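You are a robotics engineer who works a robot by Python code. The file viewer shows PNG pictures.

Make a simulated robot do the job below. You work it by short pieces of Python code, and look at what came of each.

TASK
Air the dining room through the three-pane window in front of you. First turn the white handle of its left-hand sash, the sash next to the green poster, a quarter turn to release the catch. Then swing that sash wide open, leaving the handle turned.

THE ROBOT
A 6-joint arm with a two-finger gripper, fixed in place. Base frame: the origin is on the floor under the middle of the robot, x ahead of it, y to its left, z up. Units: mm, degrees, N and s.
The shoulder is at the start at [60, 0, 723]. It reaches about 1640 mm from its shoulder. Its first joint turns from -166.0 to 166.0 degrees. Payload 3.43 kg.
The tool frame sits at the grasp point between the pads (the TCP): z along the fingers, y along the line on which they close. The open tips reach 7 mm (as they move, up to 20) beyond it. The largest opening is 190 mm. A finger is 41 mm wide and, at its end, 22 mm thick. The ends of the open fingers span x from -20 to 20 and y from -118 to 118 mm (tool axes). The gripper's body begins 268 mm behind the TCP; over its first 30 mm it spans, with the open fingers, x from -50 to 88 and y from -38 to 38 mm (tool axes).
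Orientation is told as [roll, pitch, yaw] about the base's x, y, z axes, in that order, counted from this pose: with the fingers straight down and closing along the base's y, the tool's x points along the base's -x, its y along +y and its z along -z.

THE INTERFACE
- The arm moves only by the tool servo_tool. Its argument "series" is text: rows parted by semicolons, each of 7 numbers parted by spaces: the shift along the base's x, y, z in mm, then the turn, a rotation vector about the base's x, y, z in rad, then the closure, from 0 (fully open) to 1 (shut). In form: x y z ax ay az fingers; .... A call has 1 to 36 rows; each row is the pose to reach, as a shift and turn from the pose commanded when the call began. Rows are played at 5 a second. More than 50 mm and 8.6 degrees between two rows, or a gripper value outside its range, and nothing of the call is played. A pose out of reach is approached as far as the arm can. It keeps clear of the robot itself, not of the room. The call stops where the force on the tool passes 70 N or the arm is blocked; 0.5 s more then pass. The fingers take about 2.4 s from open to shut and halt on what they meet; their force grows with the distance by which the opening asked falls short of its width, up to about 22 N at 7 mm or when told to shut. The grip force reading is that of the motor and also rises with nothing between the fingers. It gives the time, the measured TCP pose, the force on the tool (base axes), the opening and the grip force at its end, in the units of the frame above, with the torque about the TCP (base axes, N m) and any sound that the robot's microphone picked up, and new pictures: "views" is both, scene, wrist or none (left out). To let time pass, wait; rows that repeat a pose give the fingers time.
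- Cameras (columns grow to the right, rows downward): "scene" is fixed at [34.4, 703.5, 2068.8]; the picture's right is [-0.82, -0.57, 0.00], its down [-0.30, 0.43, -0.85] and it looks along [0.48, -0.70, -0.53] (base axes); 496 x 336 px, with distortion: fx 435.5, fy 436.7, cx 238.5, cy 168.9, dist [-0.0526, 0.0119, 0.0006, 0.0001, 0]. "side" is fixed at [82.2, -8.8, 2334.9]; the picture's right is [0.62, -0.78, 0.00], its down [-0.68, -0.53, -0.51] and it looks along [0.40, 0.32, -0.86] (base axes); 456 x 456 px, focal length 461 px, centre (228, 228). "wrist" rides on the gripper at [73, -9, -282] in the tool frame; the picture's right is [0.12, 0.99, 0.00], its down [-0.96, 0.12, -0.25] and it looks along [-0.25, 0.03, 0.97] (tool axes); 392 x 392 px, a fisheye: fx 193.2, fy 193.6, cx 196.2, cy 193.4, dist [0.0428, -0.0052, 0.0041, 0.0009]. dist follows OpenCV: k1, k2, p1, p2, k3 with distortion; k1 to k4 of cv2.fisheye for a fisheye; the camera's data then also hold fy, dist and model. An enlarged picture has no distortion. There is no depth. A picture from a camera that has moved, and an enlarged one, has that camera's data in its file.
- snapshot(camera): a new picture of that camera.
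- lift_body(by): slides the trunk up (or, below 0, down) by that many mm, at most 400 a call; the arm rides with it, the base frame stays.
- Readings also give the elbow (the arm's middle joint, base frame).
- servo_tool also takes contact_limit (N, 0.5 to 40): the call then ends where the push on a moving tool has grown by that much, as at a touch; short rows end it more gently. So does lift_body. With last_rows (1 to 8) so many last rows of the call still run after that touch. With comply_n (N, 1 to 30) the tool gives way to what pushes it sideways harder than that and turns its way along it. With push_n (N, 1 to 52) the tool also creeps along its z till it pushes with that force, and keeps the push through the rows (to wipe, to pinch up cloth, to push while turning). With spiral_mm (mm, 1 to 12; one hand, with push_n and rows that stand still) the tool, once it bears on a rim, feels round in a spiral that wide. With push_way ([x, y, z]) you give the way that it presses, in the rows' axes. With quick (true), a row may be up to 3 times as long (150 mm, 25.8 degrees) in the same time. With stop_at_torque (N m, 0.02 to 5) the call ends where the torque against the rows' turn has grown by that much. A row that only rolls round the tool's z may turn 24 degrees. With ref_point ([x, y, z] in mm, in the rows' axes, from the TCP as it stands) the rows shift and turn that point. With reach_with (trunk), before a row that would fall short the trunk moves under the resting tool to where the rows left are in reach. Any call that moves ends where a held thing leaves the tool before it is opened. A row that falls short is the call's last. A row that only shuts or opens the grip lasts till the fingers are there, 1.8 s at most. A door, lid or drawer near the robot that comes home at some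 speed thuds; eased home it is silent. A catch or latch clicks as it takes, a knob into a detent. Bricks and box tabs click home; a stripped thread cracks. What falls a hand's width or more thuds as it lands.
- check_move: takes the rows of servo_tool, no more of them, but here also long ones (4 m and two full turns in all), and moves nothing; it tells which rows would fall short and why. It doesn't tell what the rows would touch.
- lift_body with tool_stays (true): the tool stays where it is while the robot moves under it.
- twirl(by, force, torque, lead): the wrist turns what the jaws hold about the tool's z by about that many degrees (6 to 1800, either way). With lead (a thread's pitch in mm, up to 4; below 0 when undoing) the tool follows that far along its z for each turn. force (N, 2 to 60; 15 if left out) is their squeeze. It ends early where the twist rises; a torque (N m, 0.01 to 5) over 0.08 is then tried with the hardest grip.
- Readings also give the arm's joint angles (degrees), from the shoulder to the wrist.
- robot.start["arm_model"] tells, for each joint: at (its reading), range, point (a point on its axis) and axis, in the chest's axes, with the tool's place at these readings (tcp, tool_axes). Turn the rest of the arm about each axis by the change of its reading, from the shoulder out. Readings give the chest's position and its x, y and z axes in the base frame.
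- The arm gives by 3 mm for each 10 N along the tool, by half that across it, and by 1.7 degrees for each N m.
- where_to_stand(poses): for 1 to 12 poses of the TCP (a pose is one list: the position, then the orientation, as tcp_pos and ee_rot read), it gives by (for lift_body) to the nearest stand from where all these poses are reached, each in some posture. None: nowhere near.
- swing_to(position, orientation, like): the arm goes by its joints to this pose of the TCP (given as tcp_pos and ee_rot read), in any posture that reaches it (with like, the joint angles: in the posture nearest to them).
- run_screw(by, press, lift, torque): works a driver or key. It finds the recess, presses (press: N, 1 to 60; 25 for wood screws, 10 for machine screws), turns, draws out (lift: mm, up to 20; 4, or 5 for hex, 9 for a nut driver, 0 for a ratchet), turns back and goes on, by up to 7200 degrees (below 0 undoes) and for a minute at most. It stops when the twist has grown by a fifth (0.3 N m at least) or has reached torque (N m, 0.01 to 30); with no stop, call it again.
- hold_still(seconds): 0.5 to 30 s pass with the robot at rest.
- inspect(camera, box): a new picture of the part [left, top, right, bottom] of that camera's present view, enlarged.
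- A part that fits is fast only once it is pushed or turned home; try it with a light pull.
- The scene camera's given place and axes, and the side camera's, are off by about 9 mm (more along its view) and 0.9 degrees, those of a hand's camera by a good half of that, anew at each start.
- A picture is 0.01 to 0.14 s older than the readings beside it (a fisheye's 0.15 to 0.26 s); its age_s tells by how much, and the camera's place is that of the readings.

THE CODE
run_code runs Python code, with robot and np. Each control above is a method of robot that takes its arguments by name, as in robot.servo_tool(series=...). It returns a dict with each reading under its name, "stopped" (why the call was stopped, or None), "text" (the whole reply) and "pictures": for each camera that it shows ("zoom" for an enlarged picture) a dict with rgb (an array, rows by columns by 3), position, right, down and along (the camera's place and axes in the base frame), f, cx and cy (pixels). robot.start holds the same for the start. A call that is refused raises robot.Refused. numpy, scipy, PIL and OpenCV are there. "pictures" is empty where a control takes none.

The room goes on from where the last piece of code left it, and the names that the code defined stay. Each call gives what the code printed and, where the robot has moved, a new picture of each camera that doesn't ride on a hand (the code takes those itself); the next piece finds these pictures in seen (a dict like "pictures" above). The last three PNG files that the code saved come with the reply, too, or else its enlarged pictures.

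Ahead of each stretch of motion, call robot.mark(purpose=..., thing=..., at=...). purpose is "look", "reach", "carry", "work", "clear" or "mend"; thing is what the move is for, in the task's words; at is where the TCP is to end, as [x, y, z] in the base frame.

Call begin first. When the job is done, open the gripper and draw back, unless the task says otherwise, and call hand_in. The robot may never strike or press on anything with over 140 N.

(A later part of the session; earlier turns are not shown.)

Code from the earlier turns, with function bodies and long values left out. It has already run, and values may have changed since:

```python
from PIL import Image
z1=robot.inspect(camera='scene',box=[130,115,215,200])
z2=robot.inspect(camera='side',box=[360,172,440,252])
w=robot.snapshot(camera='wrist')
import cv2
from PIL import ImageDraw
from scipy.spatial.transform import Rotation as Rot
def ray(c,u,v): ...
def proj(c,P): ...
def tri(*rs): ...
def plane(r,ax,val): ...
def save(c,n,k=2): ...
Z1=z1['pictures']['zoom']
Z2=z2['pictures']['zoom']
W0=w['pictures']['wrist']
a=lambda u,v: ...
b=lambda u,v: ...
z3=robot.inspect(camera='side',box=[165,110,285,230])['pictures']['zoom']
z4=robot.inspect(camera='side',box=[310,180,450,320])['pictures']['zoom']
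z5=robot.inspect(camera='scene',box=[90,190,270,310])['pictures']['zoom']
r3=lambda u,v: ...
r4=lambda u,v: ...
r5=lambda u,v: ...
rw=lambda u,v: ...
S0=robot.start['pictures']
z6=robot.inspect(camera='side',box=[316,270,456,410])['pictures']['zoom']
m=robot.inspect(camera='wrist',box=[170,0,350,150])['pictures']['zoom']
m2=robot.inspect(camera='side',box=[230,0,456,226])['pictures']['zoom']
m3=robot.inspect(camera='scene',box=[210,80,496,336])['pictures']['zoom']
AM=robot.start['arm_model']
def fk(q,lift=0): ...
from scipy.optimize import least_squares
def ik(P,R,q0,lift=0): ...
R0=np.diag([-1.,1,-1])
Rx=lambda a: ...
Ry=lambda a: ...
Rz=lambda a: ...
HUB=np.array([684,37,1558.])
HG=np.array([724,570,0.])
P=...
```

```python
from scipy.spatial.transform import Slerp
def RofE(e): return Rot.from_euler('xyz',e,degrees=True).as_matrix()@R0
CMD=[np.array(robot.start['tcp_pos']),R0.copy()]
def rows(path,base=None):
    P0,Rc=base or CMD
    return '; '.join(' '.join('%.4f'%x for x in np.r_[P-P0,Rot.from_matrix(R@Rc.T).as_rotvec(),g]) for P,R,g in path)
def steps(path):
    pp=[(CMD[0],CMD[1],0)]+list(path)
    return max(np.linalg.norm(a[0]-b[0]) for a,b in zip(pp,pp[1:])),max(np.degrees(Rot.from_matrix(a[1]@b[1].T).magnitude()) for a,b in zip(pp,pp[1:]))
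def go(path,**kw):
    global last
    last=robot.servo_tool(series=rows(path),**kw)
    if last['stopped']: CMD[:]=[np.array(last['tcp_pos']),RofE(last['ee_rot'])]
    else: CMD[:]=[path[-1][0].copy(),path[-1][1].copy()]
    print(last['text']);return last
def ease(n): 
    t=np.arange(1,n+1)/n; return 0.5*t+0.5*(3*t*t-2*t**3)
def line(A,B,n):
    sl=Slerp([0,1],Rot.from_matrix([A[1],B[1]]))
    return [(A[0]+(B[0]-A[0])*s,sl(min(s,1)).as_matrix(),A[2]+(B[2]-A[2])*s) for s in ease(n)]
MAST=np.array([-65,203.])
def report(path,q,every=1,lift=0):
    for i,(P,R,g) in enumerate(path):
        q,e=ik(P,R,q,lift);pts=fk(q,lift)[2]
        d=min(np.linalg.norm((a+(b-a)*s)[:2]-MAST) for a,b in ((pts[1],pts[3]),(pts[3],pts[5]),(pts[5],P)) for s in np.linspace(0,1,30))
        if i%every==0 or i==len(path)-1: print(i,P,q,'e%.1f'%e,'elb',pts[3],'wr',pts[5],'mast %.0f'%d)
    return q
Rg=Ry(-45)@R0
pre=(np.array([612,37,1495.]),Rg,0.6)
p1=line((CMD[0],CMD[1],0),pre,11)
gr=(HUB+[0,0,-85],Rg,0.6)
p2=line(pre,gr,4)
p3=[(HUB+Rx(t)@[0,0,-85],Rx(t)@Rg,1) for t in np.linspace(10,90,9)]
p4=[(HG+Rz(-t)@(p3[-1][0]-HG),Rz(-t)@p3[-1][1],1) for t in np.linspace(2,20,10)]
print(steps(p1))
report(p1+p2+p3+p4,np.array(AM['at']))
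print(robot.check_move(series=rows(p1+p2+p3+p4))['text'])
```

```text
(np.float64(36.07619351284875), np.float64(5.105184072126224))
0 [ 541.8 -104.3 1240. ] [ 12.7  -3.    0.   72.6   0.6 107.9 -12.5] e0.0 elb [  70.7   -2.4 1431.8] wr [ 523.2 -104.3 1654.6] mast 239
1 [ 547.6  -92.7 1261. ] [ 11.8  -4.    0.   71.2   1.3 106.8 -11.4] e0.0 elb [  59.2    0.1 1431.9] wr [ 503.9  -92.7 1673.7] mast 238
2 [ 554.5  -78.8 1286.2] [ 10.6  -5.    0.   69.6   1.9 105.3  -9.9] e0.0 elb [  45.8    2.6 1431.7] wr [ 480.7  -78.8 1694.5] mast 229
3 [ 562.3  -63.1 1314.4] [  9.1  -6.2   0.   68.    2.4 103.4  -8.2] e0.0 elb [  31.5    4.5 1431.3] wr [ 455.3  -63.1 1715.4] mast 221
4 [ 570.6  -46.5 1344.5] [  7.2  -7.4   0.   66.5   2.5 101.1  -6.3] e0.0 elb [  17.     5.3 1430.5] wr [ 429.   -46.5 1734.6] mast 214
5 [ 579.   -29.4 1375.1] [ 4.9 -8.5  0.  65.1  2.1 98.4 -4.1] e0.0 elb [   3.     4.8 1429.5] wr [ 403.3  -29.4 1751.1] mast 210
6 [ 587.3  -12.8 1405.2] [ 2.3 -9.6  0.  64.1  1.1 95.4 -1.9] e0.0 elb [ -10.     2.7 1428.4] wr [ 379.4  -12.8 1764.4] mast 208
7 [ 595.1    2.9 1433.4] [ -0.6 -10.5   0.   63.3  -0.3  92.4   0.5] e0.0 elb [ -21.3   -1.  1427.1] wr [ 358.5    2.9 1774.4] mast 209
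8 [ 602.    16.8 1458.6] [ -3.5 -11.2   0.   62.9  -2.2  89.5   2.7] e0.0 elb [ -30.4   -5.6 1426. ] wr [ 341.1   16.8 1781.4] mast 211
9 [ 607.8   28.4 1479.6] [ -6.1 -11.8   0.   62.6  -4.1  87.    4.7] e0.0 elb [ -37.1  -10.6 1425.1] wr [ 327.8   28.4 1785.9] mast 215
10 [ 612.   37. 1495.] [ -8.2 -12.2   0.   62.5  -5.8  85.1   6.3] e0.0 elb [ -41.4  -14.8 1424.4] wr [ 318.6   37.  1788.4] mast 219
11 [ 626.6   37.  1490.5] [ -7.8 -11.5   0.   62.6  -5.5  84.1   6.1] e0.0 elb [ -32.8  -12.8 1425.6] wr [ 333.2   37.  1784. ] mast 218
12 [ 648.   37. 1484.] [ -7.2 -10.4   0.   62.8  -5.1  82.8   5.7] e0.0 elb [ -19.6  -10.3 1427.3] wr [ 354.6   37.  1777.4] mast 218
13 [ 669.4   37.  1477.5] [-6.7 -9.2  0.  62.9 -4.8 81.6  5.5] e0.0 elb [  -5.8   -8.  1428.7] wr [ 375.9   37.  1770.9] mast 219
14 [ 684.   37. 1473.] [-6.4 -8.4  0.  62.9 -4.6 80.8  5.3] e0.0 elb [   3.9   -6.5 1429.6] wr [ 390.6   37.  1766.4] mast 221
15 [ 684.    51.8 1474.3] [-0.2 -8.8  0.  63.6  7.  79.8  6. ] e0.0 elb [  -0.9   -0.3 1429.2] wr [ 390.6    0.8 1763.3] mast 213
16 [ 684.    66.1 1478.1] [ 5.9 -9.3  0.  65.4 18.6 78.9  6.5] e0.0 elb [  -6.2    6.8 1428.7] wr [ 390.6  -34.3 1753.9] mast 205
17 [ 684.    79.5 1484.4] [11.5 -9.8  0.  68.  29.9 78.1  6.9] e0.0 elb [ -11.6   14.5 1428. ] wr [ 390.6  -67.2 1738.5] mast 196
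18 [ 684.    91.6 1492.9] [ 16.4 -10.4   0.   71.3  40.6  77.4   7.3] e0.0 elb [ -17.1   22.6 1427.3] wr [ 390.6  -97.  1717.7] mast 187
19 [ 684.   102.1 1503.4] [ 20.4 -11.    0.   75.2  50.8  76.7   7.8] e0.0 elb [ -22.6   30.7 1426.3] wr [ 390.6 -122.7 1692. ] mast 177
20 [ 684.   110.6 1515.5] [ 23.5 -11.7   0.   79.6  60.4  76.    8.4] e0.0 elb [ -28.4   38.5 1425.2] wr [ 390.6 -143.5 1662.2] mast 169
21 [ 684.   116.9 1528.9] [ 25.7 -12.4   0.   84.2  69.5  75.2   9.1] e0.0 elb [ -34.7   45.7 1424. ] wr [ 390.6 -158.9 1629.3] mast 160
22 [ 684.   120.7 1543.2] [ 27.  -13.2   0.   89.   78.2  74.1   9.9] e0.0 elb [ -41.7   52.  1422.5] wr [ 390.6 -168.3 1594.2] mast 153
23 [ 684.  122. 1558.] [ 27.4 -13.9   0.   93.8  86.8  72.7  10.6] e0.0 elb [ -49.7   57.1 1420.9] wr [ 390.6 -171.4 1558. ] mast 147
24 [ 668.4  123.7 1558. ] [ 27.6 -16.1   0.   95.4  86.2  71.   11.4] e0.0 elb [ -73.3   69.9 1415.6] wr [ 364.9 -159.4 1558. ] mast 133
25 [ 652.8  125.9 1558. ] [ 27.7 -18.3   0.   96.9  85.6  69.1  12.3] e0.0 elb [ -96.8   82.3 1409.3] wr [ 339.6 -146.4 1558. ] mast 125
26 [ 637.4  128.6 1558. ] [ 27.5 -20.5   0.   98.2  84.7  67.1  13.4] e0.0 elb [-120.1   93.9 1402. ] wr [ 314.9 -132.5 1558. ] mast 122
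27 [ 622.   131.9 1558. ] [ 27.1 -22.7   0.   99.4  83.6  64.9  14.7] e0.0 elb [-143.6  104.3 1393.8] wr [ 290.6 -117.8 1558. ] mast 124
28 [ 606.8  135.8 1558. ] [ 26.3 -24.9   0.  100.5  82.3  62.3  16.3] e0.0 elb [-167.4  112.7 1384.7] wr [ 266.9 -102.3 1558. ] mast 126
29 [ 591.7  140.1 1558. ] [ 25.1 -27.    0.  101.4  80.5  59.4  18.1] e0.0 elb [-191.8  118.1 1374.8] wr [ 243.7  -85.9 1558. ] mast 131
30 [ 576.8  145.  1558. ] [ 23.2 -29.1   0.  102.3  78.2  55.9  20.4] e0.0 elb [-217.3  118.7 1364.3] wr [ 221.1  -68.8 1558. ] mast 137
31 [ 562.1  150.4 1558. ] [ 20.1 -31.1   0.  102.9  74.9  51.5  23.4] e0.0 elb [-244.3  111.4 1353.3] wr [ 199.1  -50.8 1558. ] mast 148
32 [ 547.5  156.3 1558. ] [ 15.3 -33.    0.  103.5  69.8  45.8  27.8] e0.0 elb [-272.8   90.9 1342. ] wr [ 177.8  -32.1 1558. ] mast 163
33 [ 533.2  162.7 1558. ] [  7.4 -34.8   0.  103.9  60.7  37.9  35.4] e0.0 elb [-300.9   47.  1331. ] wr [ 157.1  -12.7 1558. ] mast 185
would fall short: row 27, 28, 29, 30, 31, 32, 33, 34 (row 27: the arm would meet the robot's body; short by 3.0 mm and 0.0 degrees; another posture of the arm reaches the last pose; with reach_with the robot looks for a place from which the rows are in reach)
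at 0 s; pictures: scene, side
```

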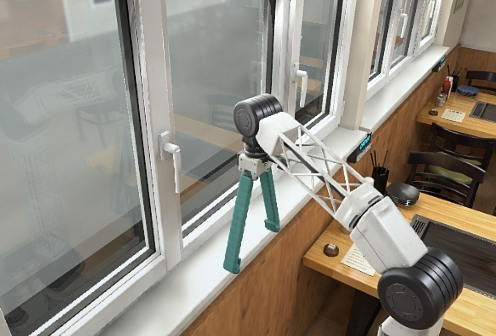

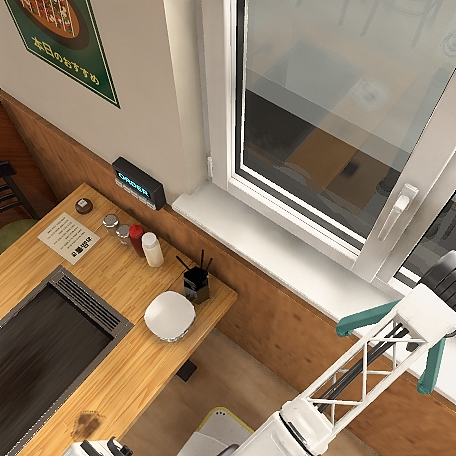

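```python
from scipy.interpolate import PchipInterpolator
def Rp(psi,p):
    ps,p=np.radians([psi,p]);x=np.array([-np.sin(ps),np.cos(ps),0]);z=np.array([np.cos(ps)*np.cos(p),np.sin(ps)*np.cos(p),-np.sin(p)])
    return np.stack([x,np.cross(z,x),z],1)
def sash(th,x,y,z): return HG+Rz(-th)@(np.array([x,y,z])-HG)
DL=39
Rg=Ry(-(90-DL))@R0
pre=(np.array([612,37,1495.]),Rg,0.6)
p1=line((CMD[0],CMD[1],0),pre,11)
gr=(HUB+[0,0,-82],Rg,0.6)
p3=[(HUB+Rx(t)@[0,0,-82],Rx(t)@Rg,1) for t in np.linspace(30,90,3)]
TH=18
p4=[(HG+Rz(-t)@(p3[-1][0]-HG),Rz(-t)@p3[-1][1],1) for t in np.linspace(3,TH,6)]
key=[(684,119,1558,21,0),(660,75,1550,18,20),(650,10,1520,16,38),(680,-55,1470,18,48),(770,-65,1420,40,50),(835,-20,1400,60,50),(835,55,1400,68,50)]
key=np.array(key,float);f=PchipInterpolator(np.arange(len(key)),key)
p5=[(sash(TH,*k[:3]),Rp(*k[3:]),0.6) for k in f(np.arange(0.5,6.01,0.5))]
p6=[(sash(t,825,55,1400),Rp(68+(t-TH)*0.3,50),1) for t in np.linspace(25,88,8)]
pp=[pre,gr]+p3+p4+p5+p6
report(pp,np.array(AM['at']))
print(robot.check_move(series=rows(pp))['text'])
```

```text
0 [ 612.   37. 1495.] [ -9.2 -16.3   0.   70.1  -7.4  75.7   7.7] e0.0 elb [ -90.9  -24.7 1415.1] wr [ 289.5   37.  1756.2] mast 221
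1 [ 684.   37. 1476.] [ -7.  -12.4   0.   70.2  -5.8  71.5   6.3] e0.0 elb [ -43.8  -13.  1424. ] wr [ 361.5   37.  1737.2] mast 217
2 [ 684.   78. 1487.] [  9.9 -13.5   0.   74.3  28.3  69.2   7. ] e0.0 elb [ -56.5   20.2 1421.9] wr [ 361.5  -52.6 1713.2] mast 183
3 [ 684.  108. 1517.] [ 21.4 -15.    0.   83.9  58.6  67.9   8.8] e0.0 elb [ -67.5   50.1 1418.4] wr [ 361.5 -118.2 1647.6] mast 153
4 [ 684.  119. 1558.] [ 25.3 -17.    0.   96.   84.7  64.8  12.2] e0.0 elb [ -85.1   68.6 1413.3] wr [ 361.5 -142.2 1558. ] mast 136
5 [ 660.5  121.7 1558. ] [ 24.8 -20.2   0.   98.   83.3  61.5  13.9] e0.0 elb [-120.8   83.7 1403.2] wr [ 324.7 -122.2 1558. ] mast 132
6 [ 637.1  125.7 1558. ] [ 23.7 -23.4   0.   99.8  81.2  57.8  16.2] e0.0 elb [-156.7   95.2 1391. ] wr [ 289.  -100.4 1558. ] mast 136
7 [ 613.9  130.8 1558. ] [ 21.5 -26.5   0.  101.2  78.2  53.1  19.2] e0.0 elb [-193.6  100.2 1377.1] wr [ 254.5  -76.7 1558. ] mast 143
8 [ 591.1  137.2 1558. ] [ 17.6 -29.5   0.  102.4  73.4  47.2  23.6] e0.0 elb [-232.1   92.9 1362. ] wr [ 221.3  -51.2 1558. ] mast 156
9 [ 568.6  144.7 1558. ] [ 10.5 -32.3   0.  103.3  64.7  38.8  31.3] e0.0 elb [-271.6   61.6 1346.3] wr [ 189.5  -24.1 1558. ] mast 177
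10 [ 546.6  153.4 1558. ] [ -2.8 -34.7   0.  103.9  42.8  27.4  50.5] e0.0 elb [-302.5  -17.9 1331.7] wr [ 159.2    4.7 1558. ] mast 209
11 [ 527.1  139.1 1555.6] [ -2.7 -33.    0.   94.3  24.9  42.1  68. ] e0.0 elb [-284.6  -16.5 1342.1] wr [ 141.8    3.7 1629.5] mast 209
12 [ 510.2  119.  1550. ] [  1.  -30.1   0.   85.   21.2  57.9  71.7] e0.0 elb [-252.9    5.3 1358.8] wr [ 139.3   -1.5 1691.9] mast 201
13 [ 494.2   91.7 1538.1] [  7.5 -26.4   0.   76.3  21.8  73.4  70.9] e0.0 elb [-209.1   35.5 1377.7] wr [ 149.1  -11.9 1744.1] mast 185
14 [ 480.6   60.3 1520. ] [ 15.7 -23.1   0.   70.3  24.5  85.8  67.3] e0.0 elb [-164.4   63.1 1392.3] wr [ 166.2  -29.9 1775.5] mast 162
15 [ 477.6   20.8 1496.6] [ 25.8 -20.1   0.   67.4  29.   94.8  60.2] e0.0 elb [-117.9   86.2 1403.6] wr [ 192.4  -63.9 1785.8] mast 128
16 [ 489.   -10.8 1470. ] [ 30.4 -17.7   0.   67.5  30.4  98.1  54.8] e0.0 elb [ -86.1   85.9 1411.2] wr [ 224.9  -96.6 1778.4] mast 119
17 [ 526.   -30.4 1442.3] [ 34.1 -13.5   0.   68.1  35.3 100.5  43.6] e0.0 elb [ -37.9   66.5 1421.9] wr [ 285.1 -152.3 1757.5] mast 139
18 [ 571.5  -48.1 1420. ] [ 35.6  -6.7   0.   65.4  40.2 105.2  31. ] e0.0 elb [  31.3   20.8 1431. ] wr [ 367.2 -219.6 1737.9] mast 206
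19 [ 616.2  -46.4 1406.4] [ 33.2  -0.5   0.   61.   42.5 108.8  23.8] e0.0 elb [  95.3  -22.9 1430.7] wr [ 449.  -254.2 1724.3] mast 239
20 [ 647.2  -25.4 1400. ] [ 29.5   4.1   0.   56.6  43.8 111.8  20.2] e0.0 elb [ 145.4  -48.2 1425.1] wr [ 513.9 -256.4 1717.9] mast 239
21 [ 657.5    6.2 1400. ] [ 25.9   5.8   0.   54.4  44.3 113.1  19.5] e0.0 elb [ 166.9  -51.9 1421.9] wr [ 545.5 -235.9 1717.9] mast 239
22 [ 670.4   45.9 1400. ] [ 21.5   6.6   0.   53.3  44.  112.3  20.7] e0.0 elb [ 180.1  -47.4 1420.1] wr [ 570.5 -201.4 1717.9] mast 239
23 [ 597.9   60.6 1400. ] [ 23.1   0.9   0.   60.3  44.5 113.6  17.3] e0.0 elb [ 115.   -23.3 1429.4] wr [ 507.1 -190.3 1717.9] mast 239
24 [ 519.7   86.6 1400. ] [ 23.8  -4.8   0.   66.3  45.  115.5  14.7] e0.0 elb [  49.6    4.7 1431.8] wr [ 440.9 -168.3 1717.9] mast 229
25 [ 446.6  124.5 1400. ] [ 22.7 -10.2   0.   71.2  45.5 116.9  14. ] e0.0 elb [ -12.1   30.2 1427.5] wr [ 379.8 -133.8 1717.9] mast 181
26 [ 380.4  173.3 1400. ] [ 18.3 -15.1   0.   74.8  45.6 116.7  16.2] e0.0 elb [ -71.4   43.4 1418.1] wr [ 325.8  -87.8 1717.9] mast 160
27 [ 322.5  232.  1400. ] [  8.1 -19.2   0.   77.3  44.4 113.3  22.5] e0.0 elb [-125.3   26.3 1406.6] wr [ 280.3  -31.4 1717.9] mast 183
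28 [ 274.6  299.  1400. ] [-10.4 -21.6   0.   78.5  39.6 105.2  33.8] e0.0 elb [-151.7  -39.2 1398.2] wr [ 244.9   33.9 1717.9] mast 223
29 [ 237.7  372.6 1400. ] [-33.7 -21.2   0.   78.3  30.9  95.1  47.9] e0.0 elb [-116.  -117.6 1399.4] wr [ 220.5  106.4 1717.9] mast 239
30 [ 212.8  451.1 1400. ] [-51.3 -18.2   0.   76.7  23.1  88.1  58.6] e0.0 elb [ -49.3 -137.4 1409.7] wr [ 208.2  184.4 1717.9] mast 225
would fall short: row 17, 18, 19, 20, 21, 22, 23, 24, 25, 26, 27, 28, 29, 30 (row 17: the arm would meet the robot's body; short by 29.0 mm and 3.0 degrees; another posture of the arm reaches the last pose; with reach_with the robot looks for a place from which the rows are in reach)
at 0 s; pictures: scene, side
```

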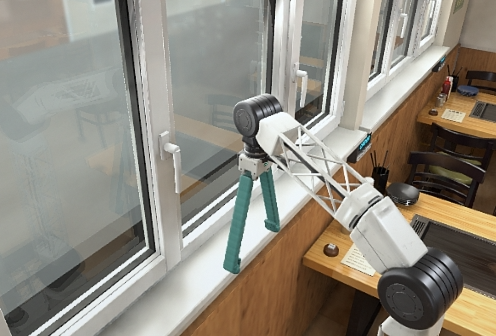

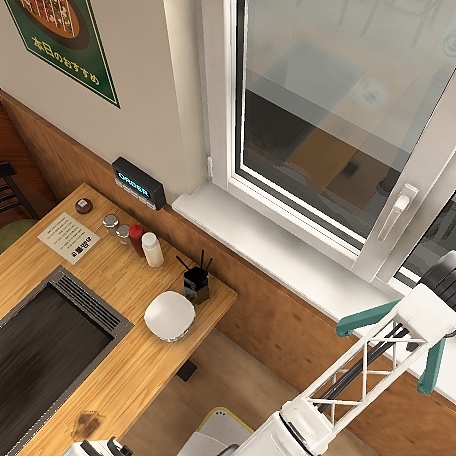

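```python
robot.mark(purpose='reach',thing='white handle of the left-hand sash',at=[684,37,1476])
r=go(p1,views='none')
w1=robot.snapshot(camera='wrist')['pictures']['wrist']
uv=proj(w1,[684,37,1500])[0];print(uv)
wz=robot.inspect(camera='wrist',box=[int(uv[0]-55),int(uv[1]-60),int(uv[0]+55),int(uv[1]+50)])['pictures']['zoom'];save(wz,'wz')
sz=robot.inspect(camera='scene',box=[140,125,260,205])['pictures']['zoom'];save(sz,'sz')
dz=robot.inspect(camera='side',box=[325,175,435,285])['pictures']['zoom'];save(dz,'dz')
```

```text
time: 2.7
tcp_pos: [612.2, 37.3, 1494.8]
ee_rot: [-0.5, -50.6, 0.4]
wrist_force: [0.5, -0.8, -0.8]
wrist_torque: [0.04, -0.03, 0.02]
gripper_width: 75.6
grasp_force: 0.0
joint angles: [-9.7, -16.1, 0.0, 69.8, -7.9, 76.2, 7.8]
elbow: [-90.1, -25.7, 1419.8]
joints allow a turn about the tool's z of: [160.0, -180.0]
trunk travel left (down, up): [-98.0, 142.0]
chest position: [0.5, -0.1, 722.6]
chest axes: [[1.0, 0.0, 0.0], [0.0, 1.0, -0.0001], [0.0, 0.0001, 1.0]]
[192.1 213.9]
at 3 s; pictures: scene, side, wz.png, sz.png, dz.png
```

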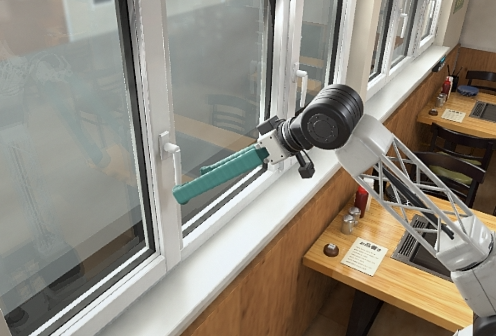

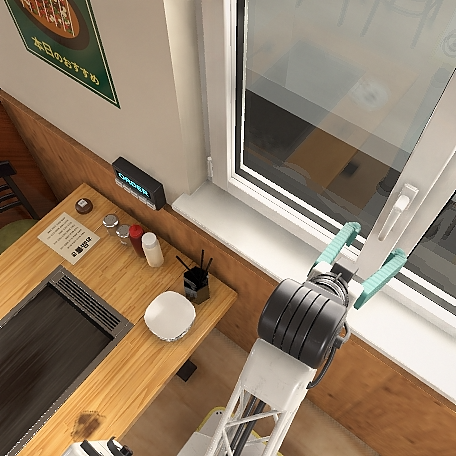

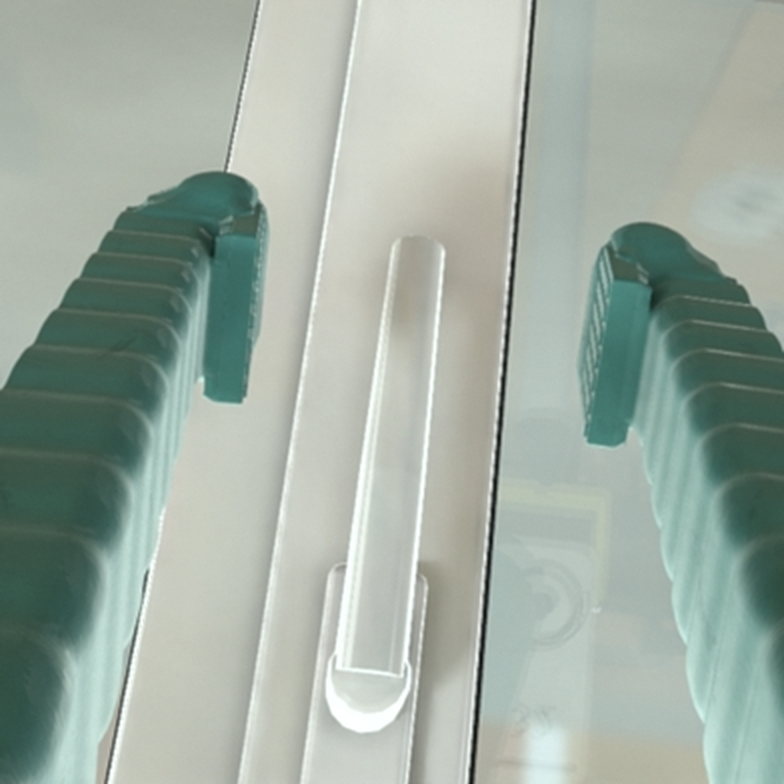

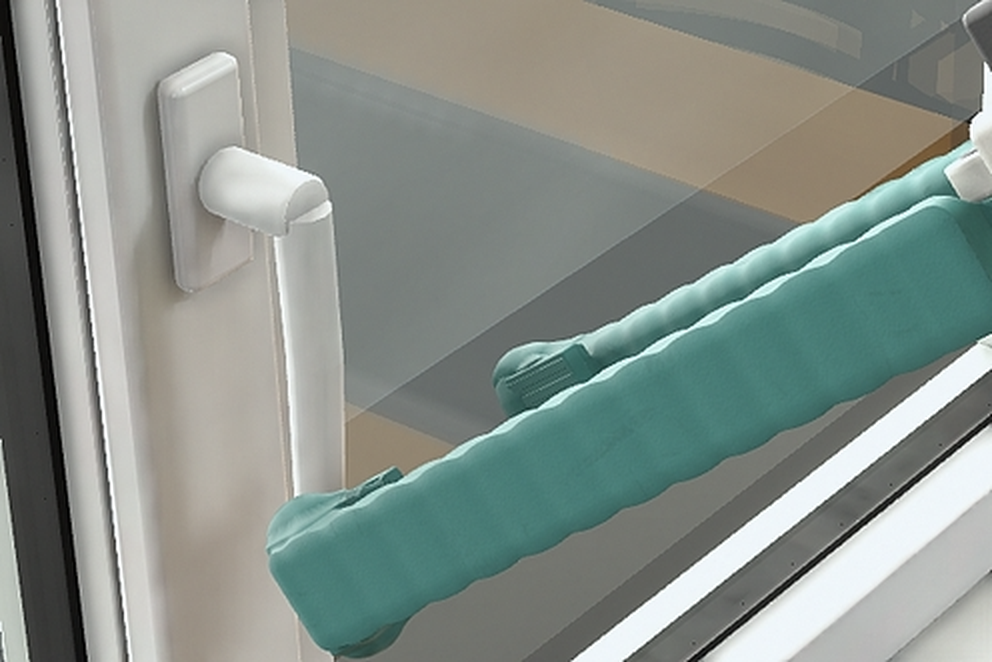

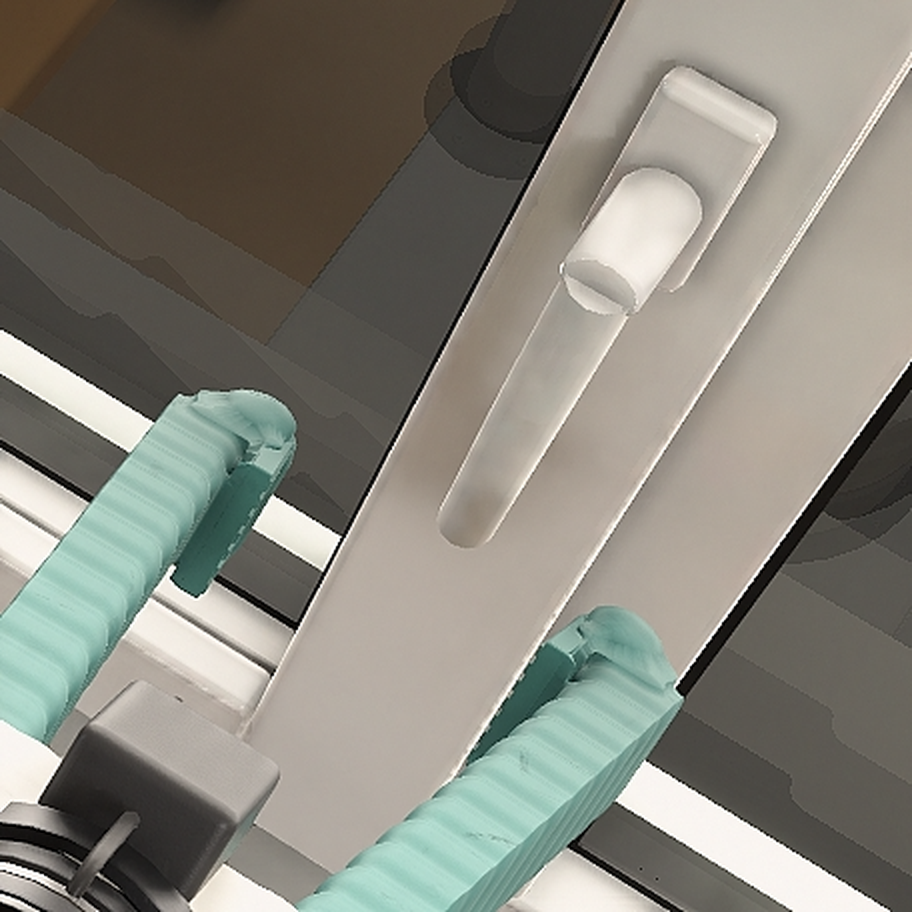

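```python
Pt=np.array(r['tcp_pos']);Rt=RofE(r['ee_rot']);Rs=RofE(robot.start['ee_rot'])
rW=lambda u,v:ray(wz,u/2,v/2); rS=lambda u,v:ray(sz,u/2,v/2); rD=lambda u,v:ray(dz,u/2,v/2)
I3=np.eye(3)
# (camera idx, frame, ray, point)
obs=[(0,I3,a(483,372),'hub'),(1,I3,b(418,423),'hub'),(2,Rt,rW(369,675),'hub'),
(0,I3,a(495,815),'tip'),(1,I3,b(238,748),'tip'),(2,Rt,rW(418,245),'tip'),
(0,I3,r5(502,385),'cor'),(1,I3,r4(393,668),'cor'),(2,Rs,rw(550,631),'cor'),
(0,I3,rS(254,258),'pl'),(1,I3,rD(676,296),'pl'),(2,Rt,rW(330,564),'pl'),
(2,Rt,rW(254,237),(1,-1,1)),(2,Rt,rW(243,402),(1,-1,0)),(2,Rt,rW(614,280),(1,1,1)),(2,Rt,rW(586,442),(1,1,0)),
(1,I3,rD(200,597),(-1,1,0)),(1,I3,rD(272,478),(-1,1,1)),(1,I3,rD(548,643),(-1,-1,1)),
(0,I3,rS(577,347),(-1,-1,0)),(0,I3,rS(503,380),(-1,-1,1)),(0,I3,rS(396,468),(-1,1,0))]
names=['hub','tip','cor','pl']
def fix(x,ci,F,rr):
    c=x[6*ci:6*ci+6];return rr[0]+F@c[:3],Rot.from_rotvec(F@np.radians(c[3:])).apply(rr[1])
def res(x):
    out=[]
    for ci,F,rr,k in obs:
        o,d=fix(x,ci,F,rr)
        if isinstance(k,str): i=names.index(k);P=x[22+3*i:25+3*i];s=1.5 if k in('cor','pl','tip') else 0.6
        else: P=Pt+Rt@[k[0]*x[18],k[1]*x[19],x[20+k[2]]];s=0.7
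        out+=list(np.cross(P-o,d)/s)
    out+=list(x[:18]/np.array([6,6,6,.55,.55,.55]*2+[3,3,3,.3,.3,.3]))
    out+=[(x[19]-38.3)/1,(x[21]-5)/6]
    return np.array(out)
x0=np.r_[np.zeros(18),10,38,-25,8,680,35,1558,687,35,1432,732,7,1150,720,22,1520]
sol=least_squares(res,x0);X=sol.x
sd=np.sqrt(np.diag(np.linalg.inv(sol.jac.T@sol.jac)))
print(sol.cost);print(X[:18].reshape(3,6));print(X[18:22]);print(X[22:].reshape(-1,3));print(sd[22:].reshape(-1,3))
xs=X[28]
print('hinge',plane(fix(X,1,I3,r3(340,370)),0,xs-5),plane(fix(X,1,I3,r3(347,503)),0,xs-5),'l2',plane(fix(X,1,I3,r3(360,547)),0,xs),plane(fix(X,1,I3,r3(360,547)),2,X[30]))
for uv in ((485,400),(488,500),(491,600),(492,700),(495,800)): print('lever',plane(fix(X,0,I3,a(*uv)),1,X[23]))
```

```text
807.021924657958
[[-37.5 -32.1   3.4   0.4  -0.7   1.5]
 [ 37.5  19.  -37.7   0.7   1.5  -3. ]
 [  7.7   0.4  13.8   0.6  -1.5   0.2]]
[  5.6  36.2 -56.7  -2.3]
[[ 655.6   31.9 1568. ]
 [ 660.2   33.7 1452. ]
 [ 716.6    2.1 1158.9]
 [ 690.1   19.1 1535.3]]
[[2.4 0.6 1.5]
 [2.9 1.1 2.6]
 [3.1 1.4 4.2]
 [3.1 1.1 2.1]]
hinge [ 711.6  518.9 1319.8] [ 711.6  521.6 1239. ] l2 [ 716.6  521.5 1205.3] [ 741.9  543.2 1158.9]
lever [ 650.1   31.9 1562. ]
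lever [ 651.9   31.9 1535.2]
lever [ 653.8   31.9 1507.5]
lever [ 656.7   31.9 1478.7]
lever [ 658.6   31.9 1449.4]
at 3 s; pictures: none, as the robot has not moved
```

```python
rr=res(X)
for i,o in enumerate(obs): print(o[0],o[3],rr[3*i:3*i+3])
for ci,F,ry,k in obs:
    if not isinstance(k,str):
        o=Rt.T@(ry[0]-Pt);d=Rt.T@ry[1]
        print(ci,k,'on y',plane((o,d),1,38*k[1]),'on x',plane((o,d),0,10*k[0]))
for n in names: print(n,tri(*[o[2] for o in obs if o[3]==n]))
print({k:v for k,v in wz.items() if k!='rgb'})
def over(c,n,k=2):
    im=Image.fromarray(c['rgb']);im=im.resize((im.width*k,im.height*k),Image.LANCZOS);d=ImageDraw.Draw(im)
    for sy in (-1,1):
        pts=[Pt+Rt@[x,38*sy,z] for x,z in ((10,15),(10,-15),(-10,-15),(-10,15),(10,15))]
        d.line([tuple(p) for p in proj(c,pts)*k],fill='red')
    im.save(n+'.png')
over(wz,'o1');over(sz,'o2');over(dz,'o3')
```

```text
0 hub [-1.2  3.1 -5.5]
1 hub [ 0.4 -6.5  0.1]
2 hub [0.4 2.7 3.6]
0 tip [ 2.1  3.2 -1.1]
1 tip [-0.6 -1.7 -0.4]
2 tip [ 0.1 -2.5  0.2]
0 cor [ 0.4  2.1 -1.2]
1 cor [1.7 1.  0.9]
2 cor [-0.7 -3.2 -1.7]
0 pl [ 0.5  1.2 -0.8]
1 pl [-0.9 -1.2 -0.7]
2 pl [ 0.2 -0.4  1.3]
2 (1, -1, 1) [-0.5 10.5 -4. ]
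2 (1, -1, 0) [  0.9 -10.5   6.8]
2 (1, 1, 1) [ 0. 10.  4.]
2 (1, 1, 0) [ -1.7 -10.9 -11. ]
1 (-1, 1, 0) [-3.6 14.4 -1. ]
1 (-1, 1, 1) [ 1.2 -5.   0.3]
1 (-1, -1, 1) [ 1.3 -0.7  0.8]
0 (-1, -1, 0) [ 2.8 -1.7  5.1]
0 (-1, -1, 1) [-8.6 -2.8 -6. ]
0 (-1, 1, 0) [ 6.3 -2.6  9.6]
2 (1, -1, 1) on y [  9.  -38.    1.9] on x [ 10.  -37.5  -2.5]
2 (1, -1, 0) on y [-33.4 -38.    9.9] on x [  10.   -25.9 -106.8]
2 (1, 1, 1) on y [ 16.4  38.  -31. ] on x [10.  42.9 -3.7]
2 (1, 1, 0) on y [-19.4  38.  -28.7] on x [  10.    23.8 -107.4]
1 (-1, 1, 0) on y [ 11.8  38.  -15.6] on x [-10.  32. -78.]
1 (-1, 1, 1) on y [-24.9  38.  -18.1] on x [-10.   42.6  29.8]
1 (-1, -1, 1) on y [-50.9 -38.  -99.7] on x [-10. -36.  32.]
0 (-1, -1, 0) on y [ -9.4 -38.  -18.7] on x [-10.  -32.4 -25.1]
0 (-1, -1, 1) on y [-11.1 -38.   17.9] on x [-10.  -48.8  30.7]
0 (-1, 1, 0) on y [-10.7  38.  -12.3] on x [-10.   31.9  -4.4]
hub (array([ 675.5,   37.4, 1565.1]), [8.8, 5.6, 3.9])
tip (array([ 683.4,   37.3, 1440.2]), [9.4, 4.9, 5.1])
cor (array([ 732. ,    7.4, 1151.2]), [8.5, 7.9, 2.8])
pl (array([ 712.7,   23.5, 1530.2]), [9.4, 5.5, 4.6])
{'position': array([ 346.5,   30.3, 1615.7]), 'right': array([-0.1,  1. , -0.1]), 'down': array([0.4, 0.1, 0.9]), 'along': array([ 0.9,  0. , -0.4]), 'f': 645.6, 'cx': 211.6, 'cy': 141.8, 'age_s': 0.171}
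at 3 s; pictures: o1.png, o2.png, o3.png
```

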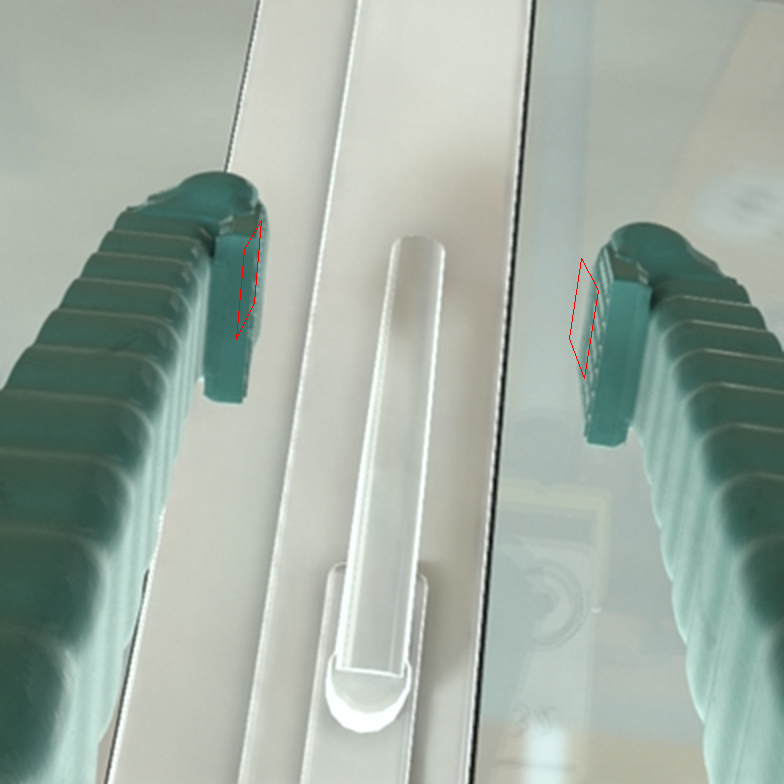

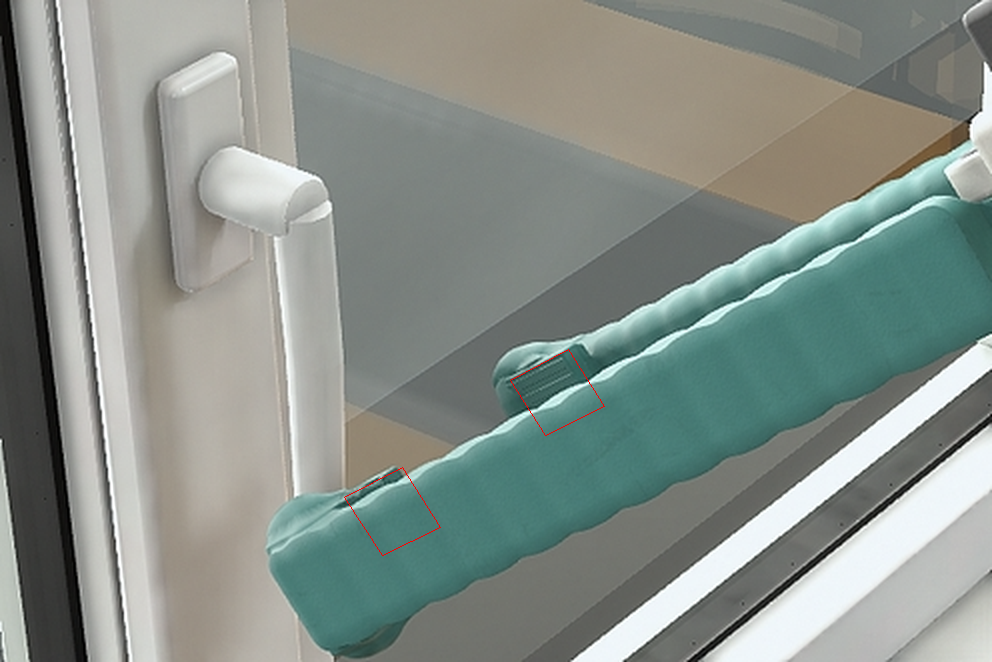

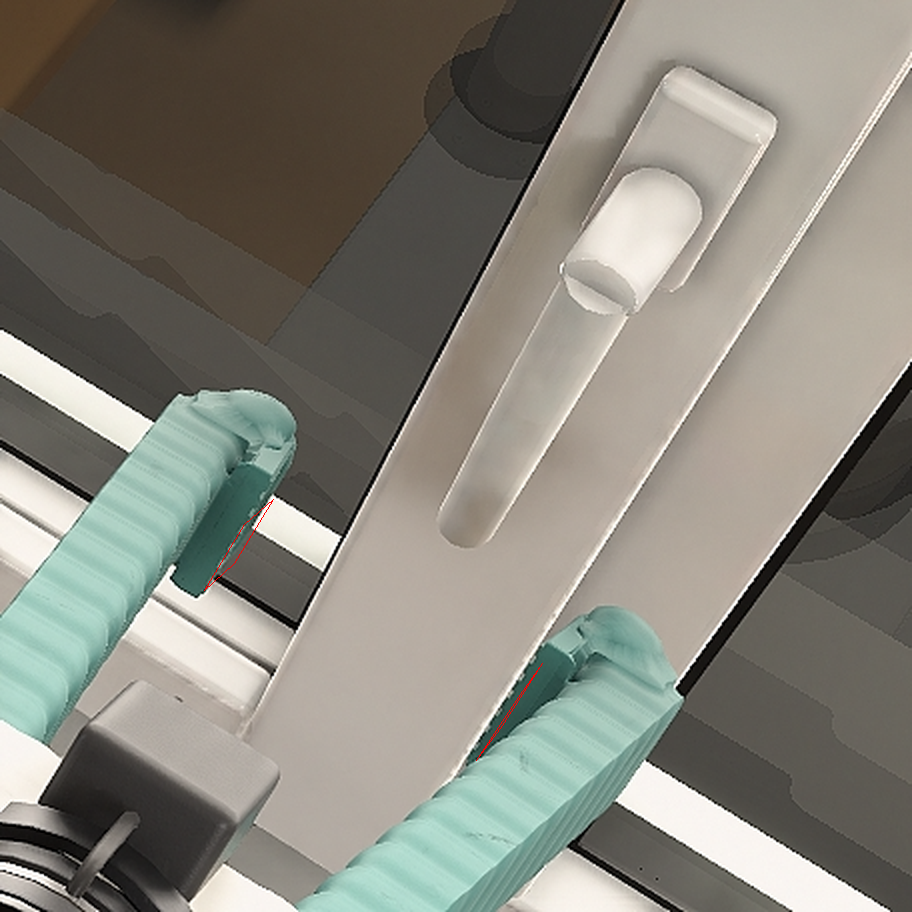

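```python
obs=obs[:12]+[(2,Rt,rW(254,237),(1,-1,0)),(2,Rt,rW(243,402),(-1,-1,0)),(2,Rt,rW(614,280),(1,1,0)),(2,Rt,rW(586,442),(-1,1,0)),
(1,I3,rD(200,597),(1,1,0)),(1,I3,rD(272,478),(-1,1,0)),(1,I3,rD(548,643),(-1,-1,0)),
(0,I3,rS(577,346),(-1,-1,0)),(0,I3,rS(396,468),(-1,1,0))]
def res2(x):
    o=res(x);o[-2]=(x[19]-37)/2;return np.r_[o,(x[20]+18)/3]
x0[18]=16
sol=least_squares(res2,x0);X=sol.x
sd=np.sqrt(np.diag(np.linalg.inv(sol.jac.T@sol.jac)))
print(sol.cost);print(X[:18].reshape(3,6));print(X[18:22]);print(X[22:].reshape(-1,3));print(sd[22:].reshape(-1,3))
xs=X[28]
print('hinge',plane(fix(X,1,I3,r3(340,370)),0,xs-5),plane(fix(X,1,I3,r3(347,503)),0,xs-5),'l2',plane(fix(X,1,I3,r3(360,547)),0,xs),plane(fix(X,1,I3,r3(360,547)),2,X[30]))
for uv in ((481,420),(485,500),(489,600),(492,700),(495,800)): print('lever',plane(fix(X,0,I3,a(*uv)),1,X[23]))
print('hub base',plane(fix(X,0,I3,a(410,333)),1,X[23]))
print('reveal',plane(fix(X,1,I3,r3(325,525)),0,xs+18),plane(fix(X,1,I3,r3(192,653)),2,plane(fix(X,1,I3,r3(325,525)),0,xs+18)[2]))
```

```text
15.045083165923051
[[ 3.5 -6.2  1.7 -0.2 -0.   0.2]
 [-4.1 -2.3  3.5  0.2  0.4 -0.1]
 [ 3.7 -2.2 -1.4  0.   0.2 -0. ]]
[ 18.3  38.  -20.4   5. ]
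[[ 673.8   35.7 1565.4]
 [ 679.2   35.7 1442. ]
 [ 724.8    5.9 1158.5]
 [ 710.5   21.7 1530.4]]
[[2.  0.6 1.3]
 [2.6 1.1 2.4]
 [2.8 1.4 3.9]
 [2.7 1.1 2. ]]
hinge [ 719.8  570.  1275.8] [ 719.8  570.8 1190.2] l2 [ 724.8  569.7 1155.6] [ 723.2  568.2 1158.5]
lever [ 676.2   35.7 1551.7]
lever [ 676.4   35.7 1530.5]
lever [ 677.1   35.7 1503.1]
lever [ 678.4   35.7 1474.9]
lever [ 679.7   35.7 1445.8]
hub base [ 707.3   35.7 1564.4]
reveal [ 742.8  605.2 1122.3] [ 657.   607.1 1122.3]
at 3 s; pictures: none, as the robot has not moved
```

```python
HUB=np.array([680,35.7,1565.]);HG=np.array([718,568,0.])
G=HUB+[0,0,-82]
robot.mark(purpose='reach',thing='white handle of the left-hand sash',at=G.tolist())
p2=line(pre,(G,Rg,0.74),5)+[(G,Rg,1.0)]*2
r=go(p2,views='none')
def pics(P,half=55,wh=60):
    w=robot.snapshot(camera='wrist')['pictures']['wrist'];out={}
    for nm,c,h in (('wrist',w,wh),('scene',S0['scene'],half),('side',S0['side'],half)):
        u,v=proj(c,P)[0];H,W=c['rgb'].shape[:2];hx=h*W/H
        u=np.clip(u,hx,W-hx);v=np.clip(v,h,H-h)
        z=robot.inspect(camera=nm,box=[int(u-hx),int(v-h),int(u+hx),int(v+h)])['pictures']['zoom'];save(z,'p_'+nm);out[nm]=z
    return out
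pz=pics(G+[0,0,30])
```

```text
time: 5.4
tcp_pos: [679.7, 35.4, 1482.2]
ee_rot: [-0.2, -50.8, 0.2]
wrist_force: [0.0, 0.5, 0.4]
mean force: [0.12, 0.78, 0.33]
wrist_torque: [0.0, 0.02, -0.03]
gripper_width: 15.2
grasp_force: 21.7
joint angles: [-6.7, -12.2, 0.0, 69.0, -5.4, 72.6, 5.8]
elbow: [-45.7, -13.2, 1425.1]
joints allow a turn about the tool's z of: [160.0, -170.0]
trunk travel left (down, up): [-98.0, 142.0]
chest position: [0.5, -0.1, 722.6]
chest axes: [[1.0, 0.0001, 0.0], [-0.0001, 1.0, -0.0001], [0.0, 0.0001, 1.0]]
at 5 s; pictures: scene, side, p_wrist.png, p_scene.png, p_side.png
```

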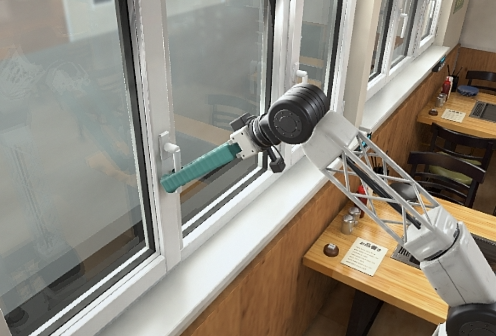

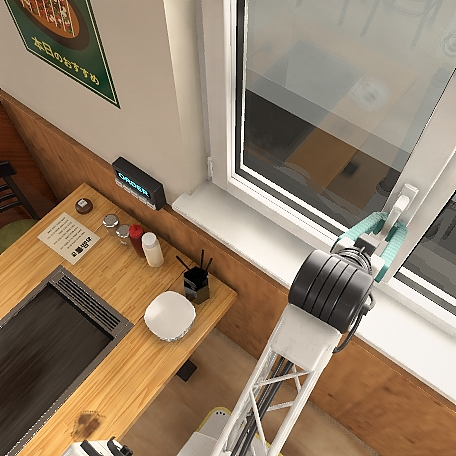

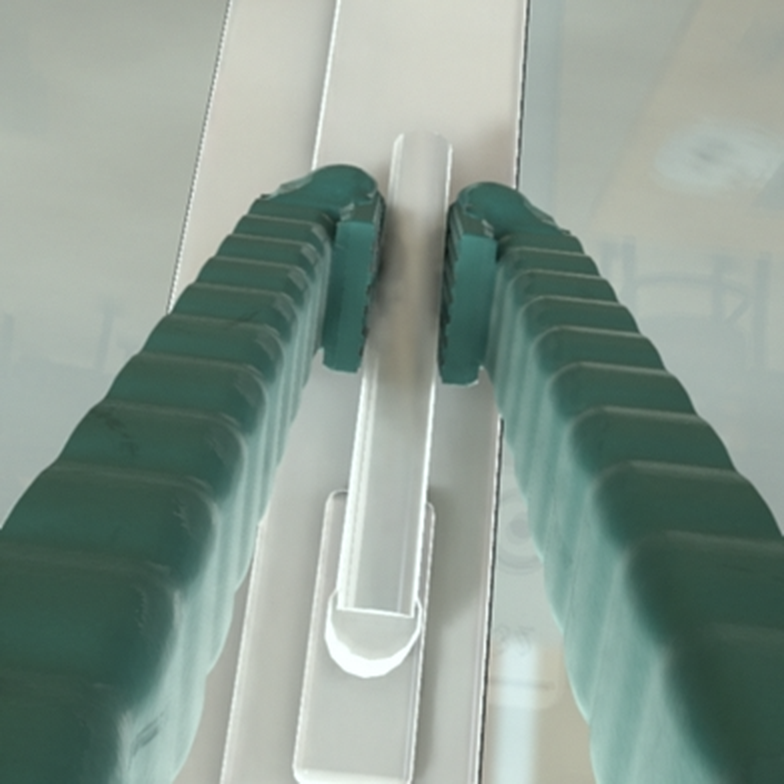

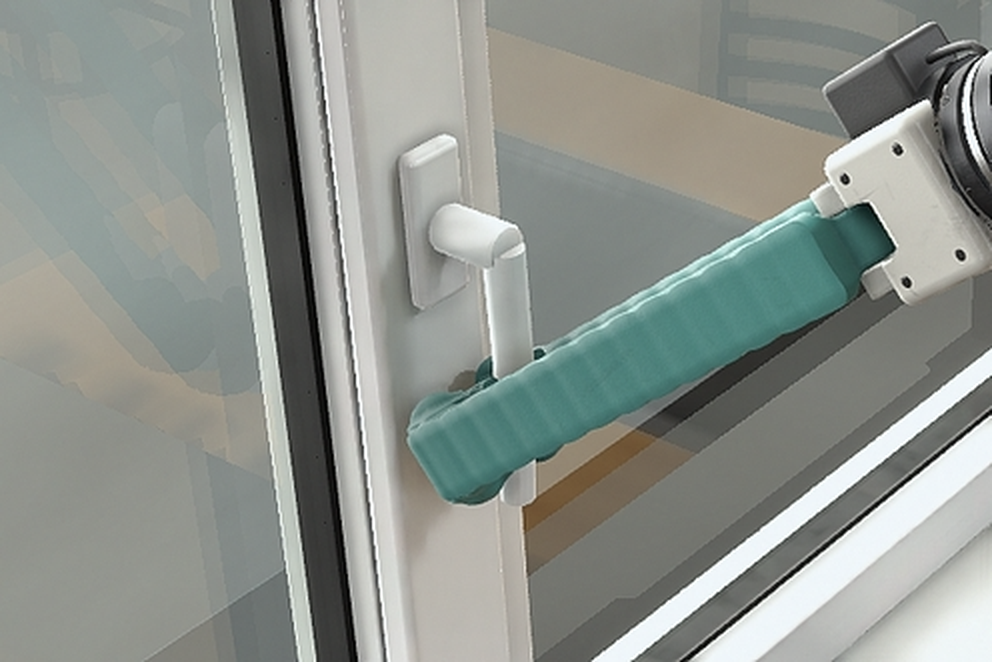

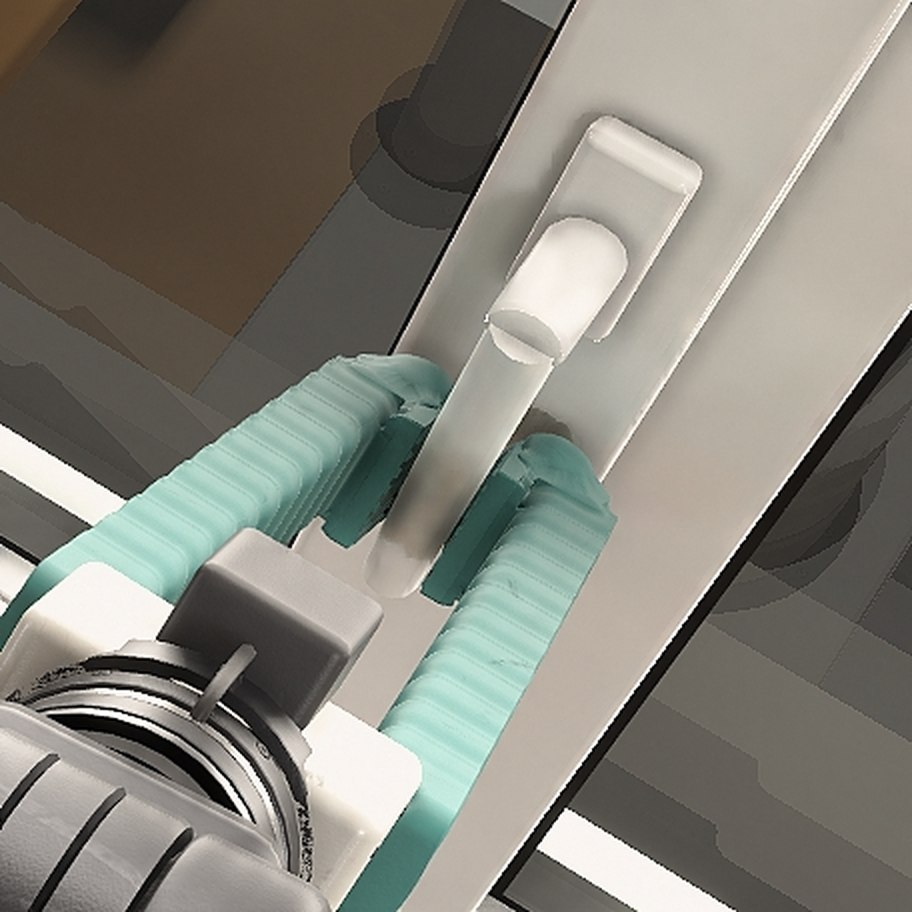

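```python
p3=[(HUB+Rx(t)@[0,0,-82],Rx(t)@Rg,1) for t in 90*ease(18)]
robot.mark(purpose='work',thing='white handle of the left-hand sash',at=p3[-1][0].tolist())
r=go(p3,views='none',contact_limit=32)
print(r['stopped'])
pz=pics(HUB+[0,40,0])
```

```text
time: 11.0
tcp_pos: [681.6, 119.0, 1562.3]
ee_rot: [89.1, -1.3, -51.4]
wrist_force: [0.0, 5.5, -14.6]
wrist_torque: [-0.97, -0.04, 0.06]
gripper_width: 14.8
grasp_force: 21.3
joint angles: [25.4, -17.1, 0.0, 94.8, 83.1, 64.9, 12.7]
elbow: [-87.9, 70.0, 1416.8]
joints allow a turn about the tool's z of: [160.0, -180.0]
trunk travel left (down, up): [-98.0, 142.0]
chest position: [0.7, 0.2, 722.6]
chest axes: [[1.0, 0.0003, -0.0004], [-0.0003, 1.0, -0.0005], [0.0004, 0.0005, 1.0]]
None
at 11 s; pictures: scene, side, p_wrist.png, p_scene.png, p_side.png
```

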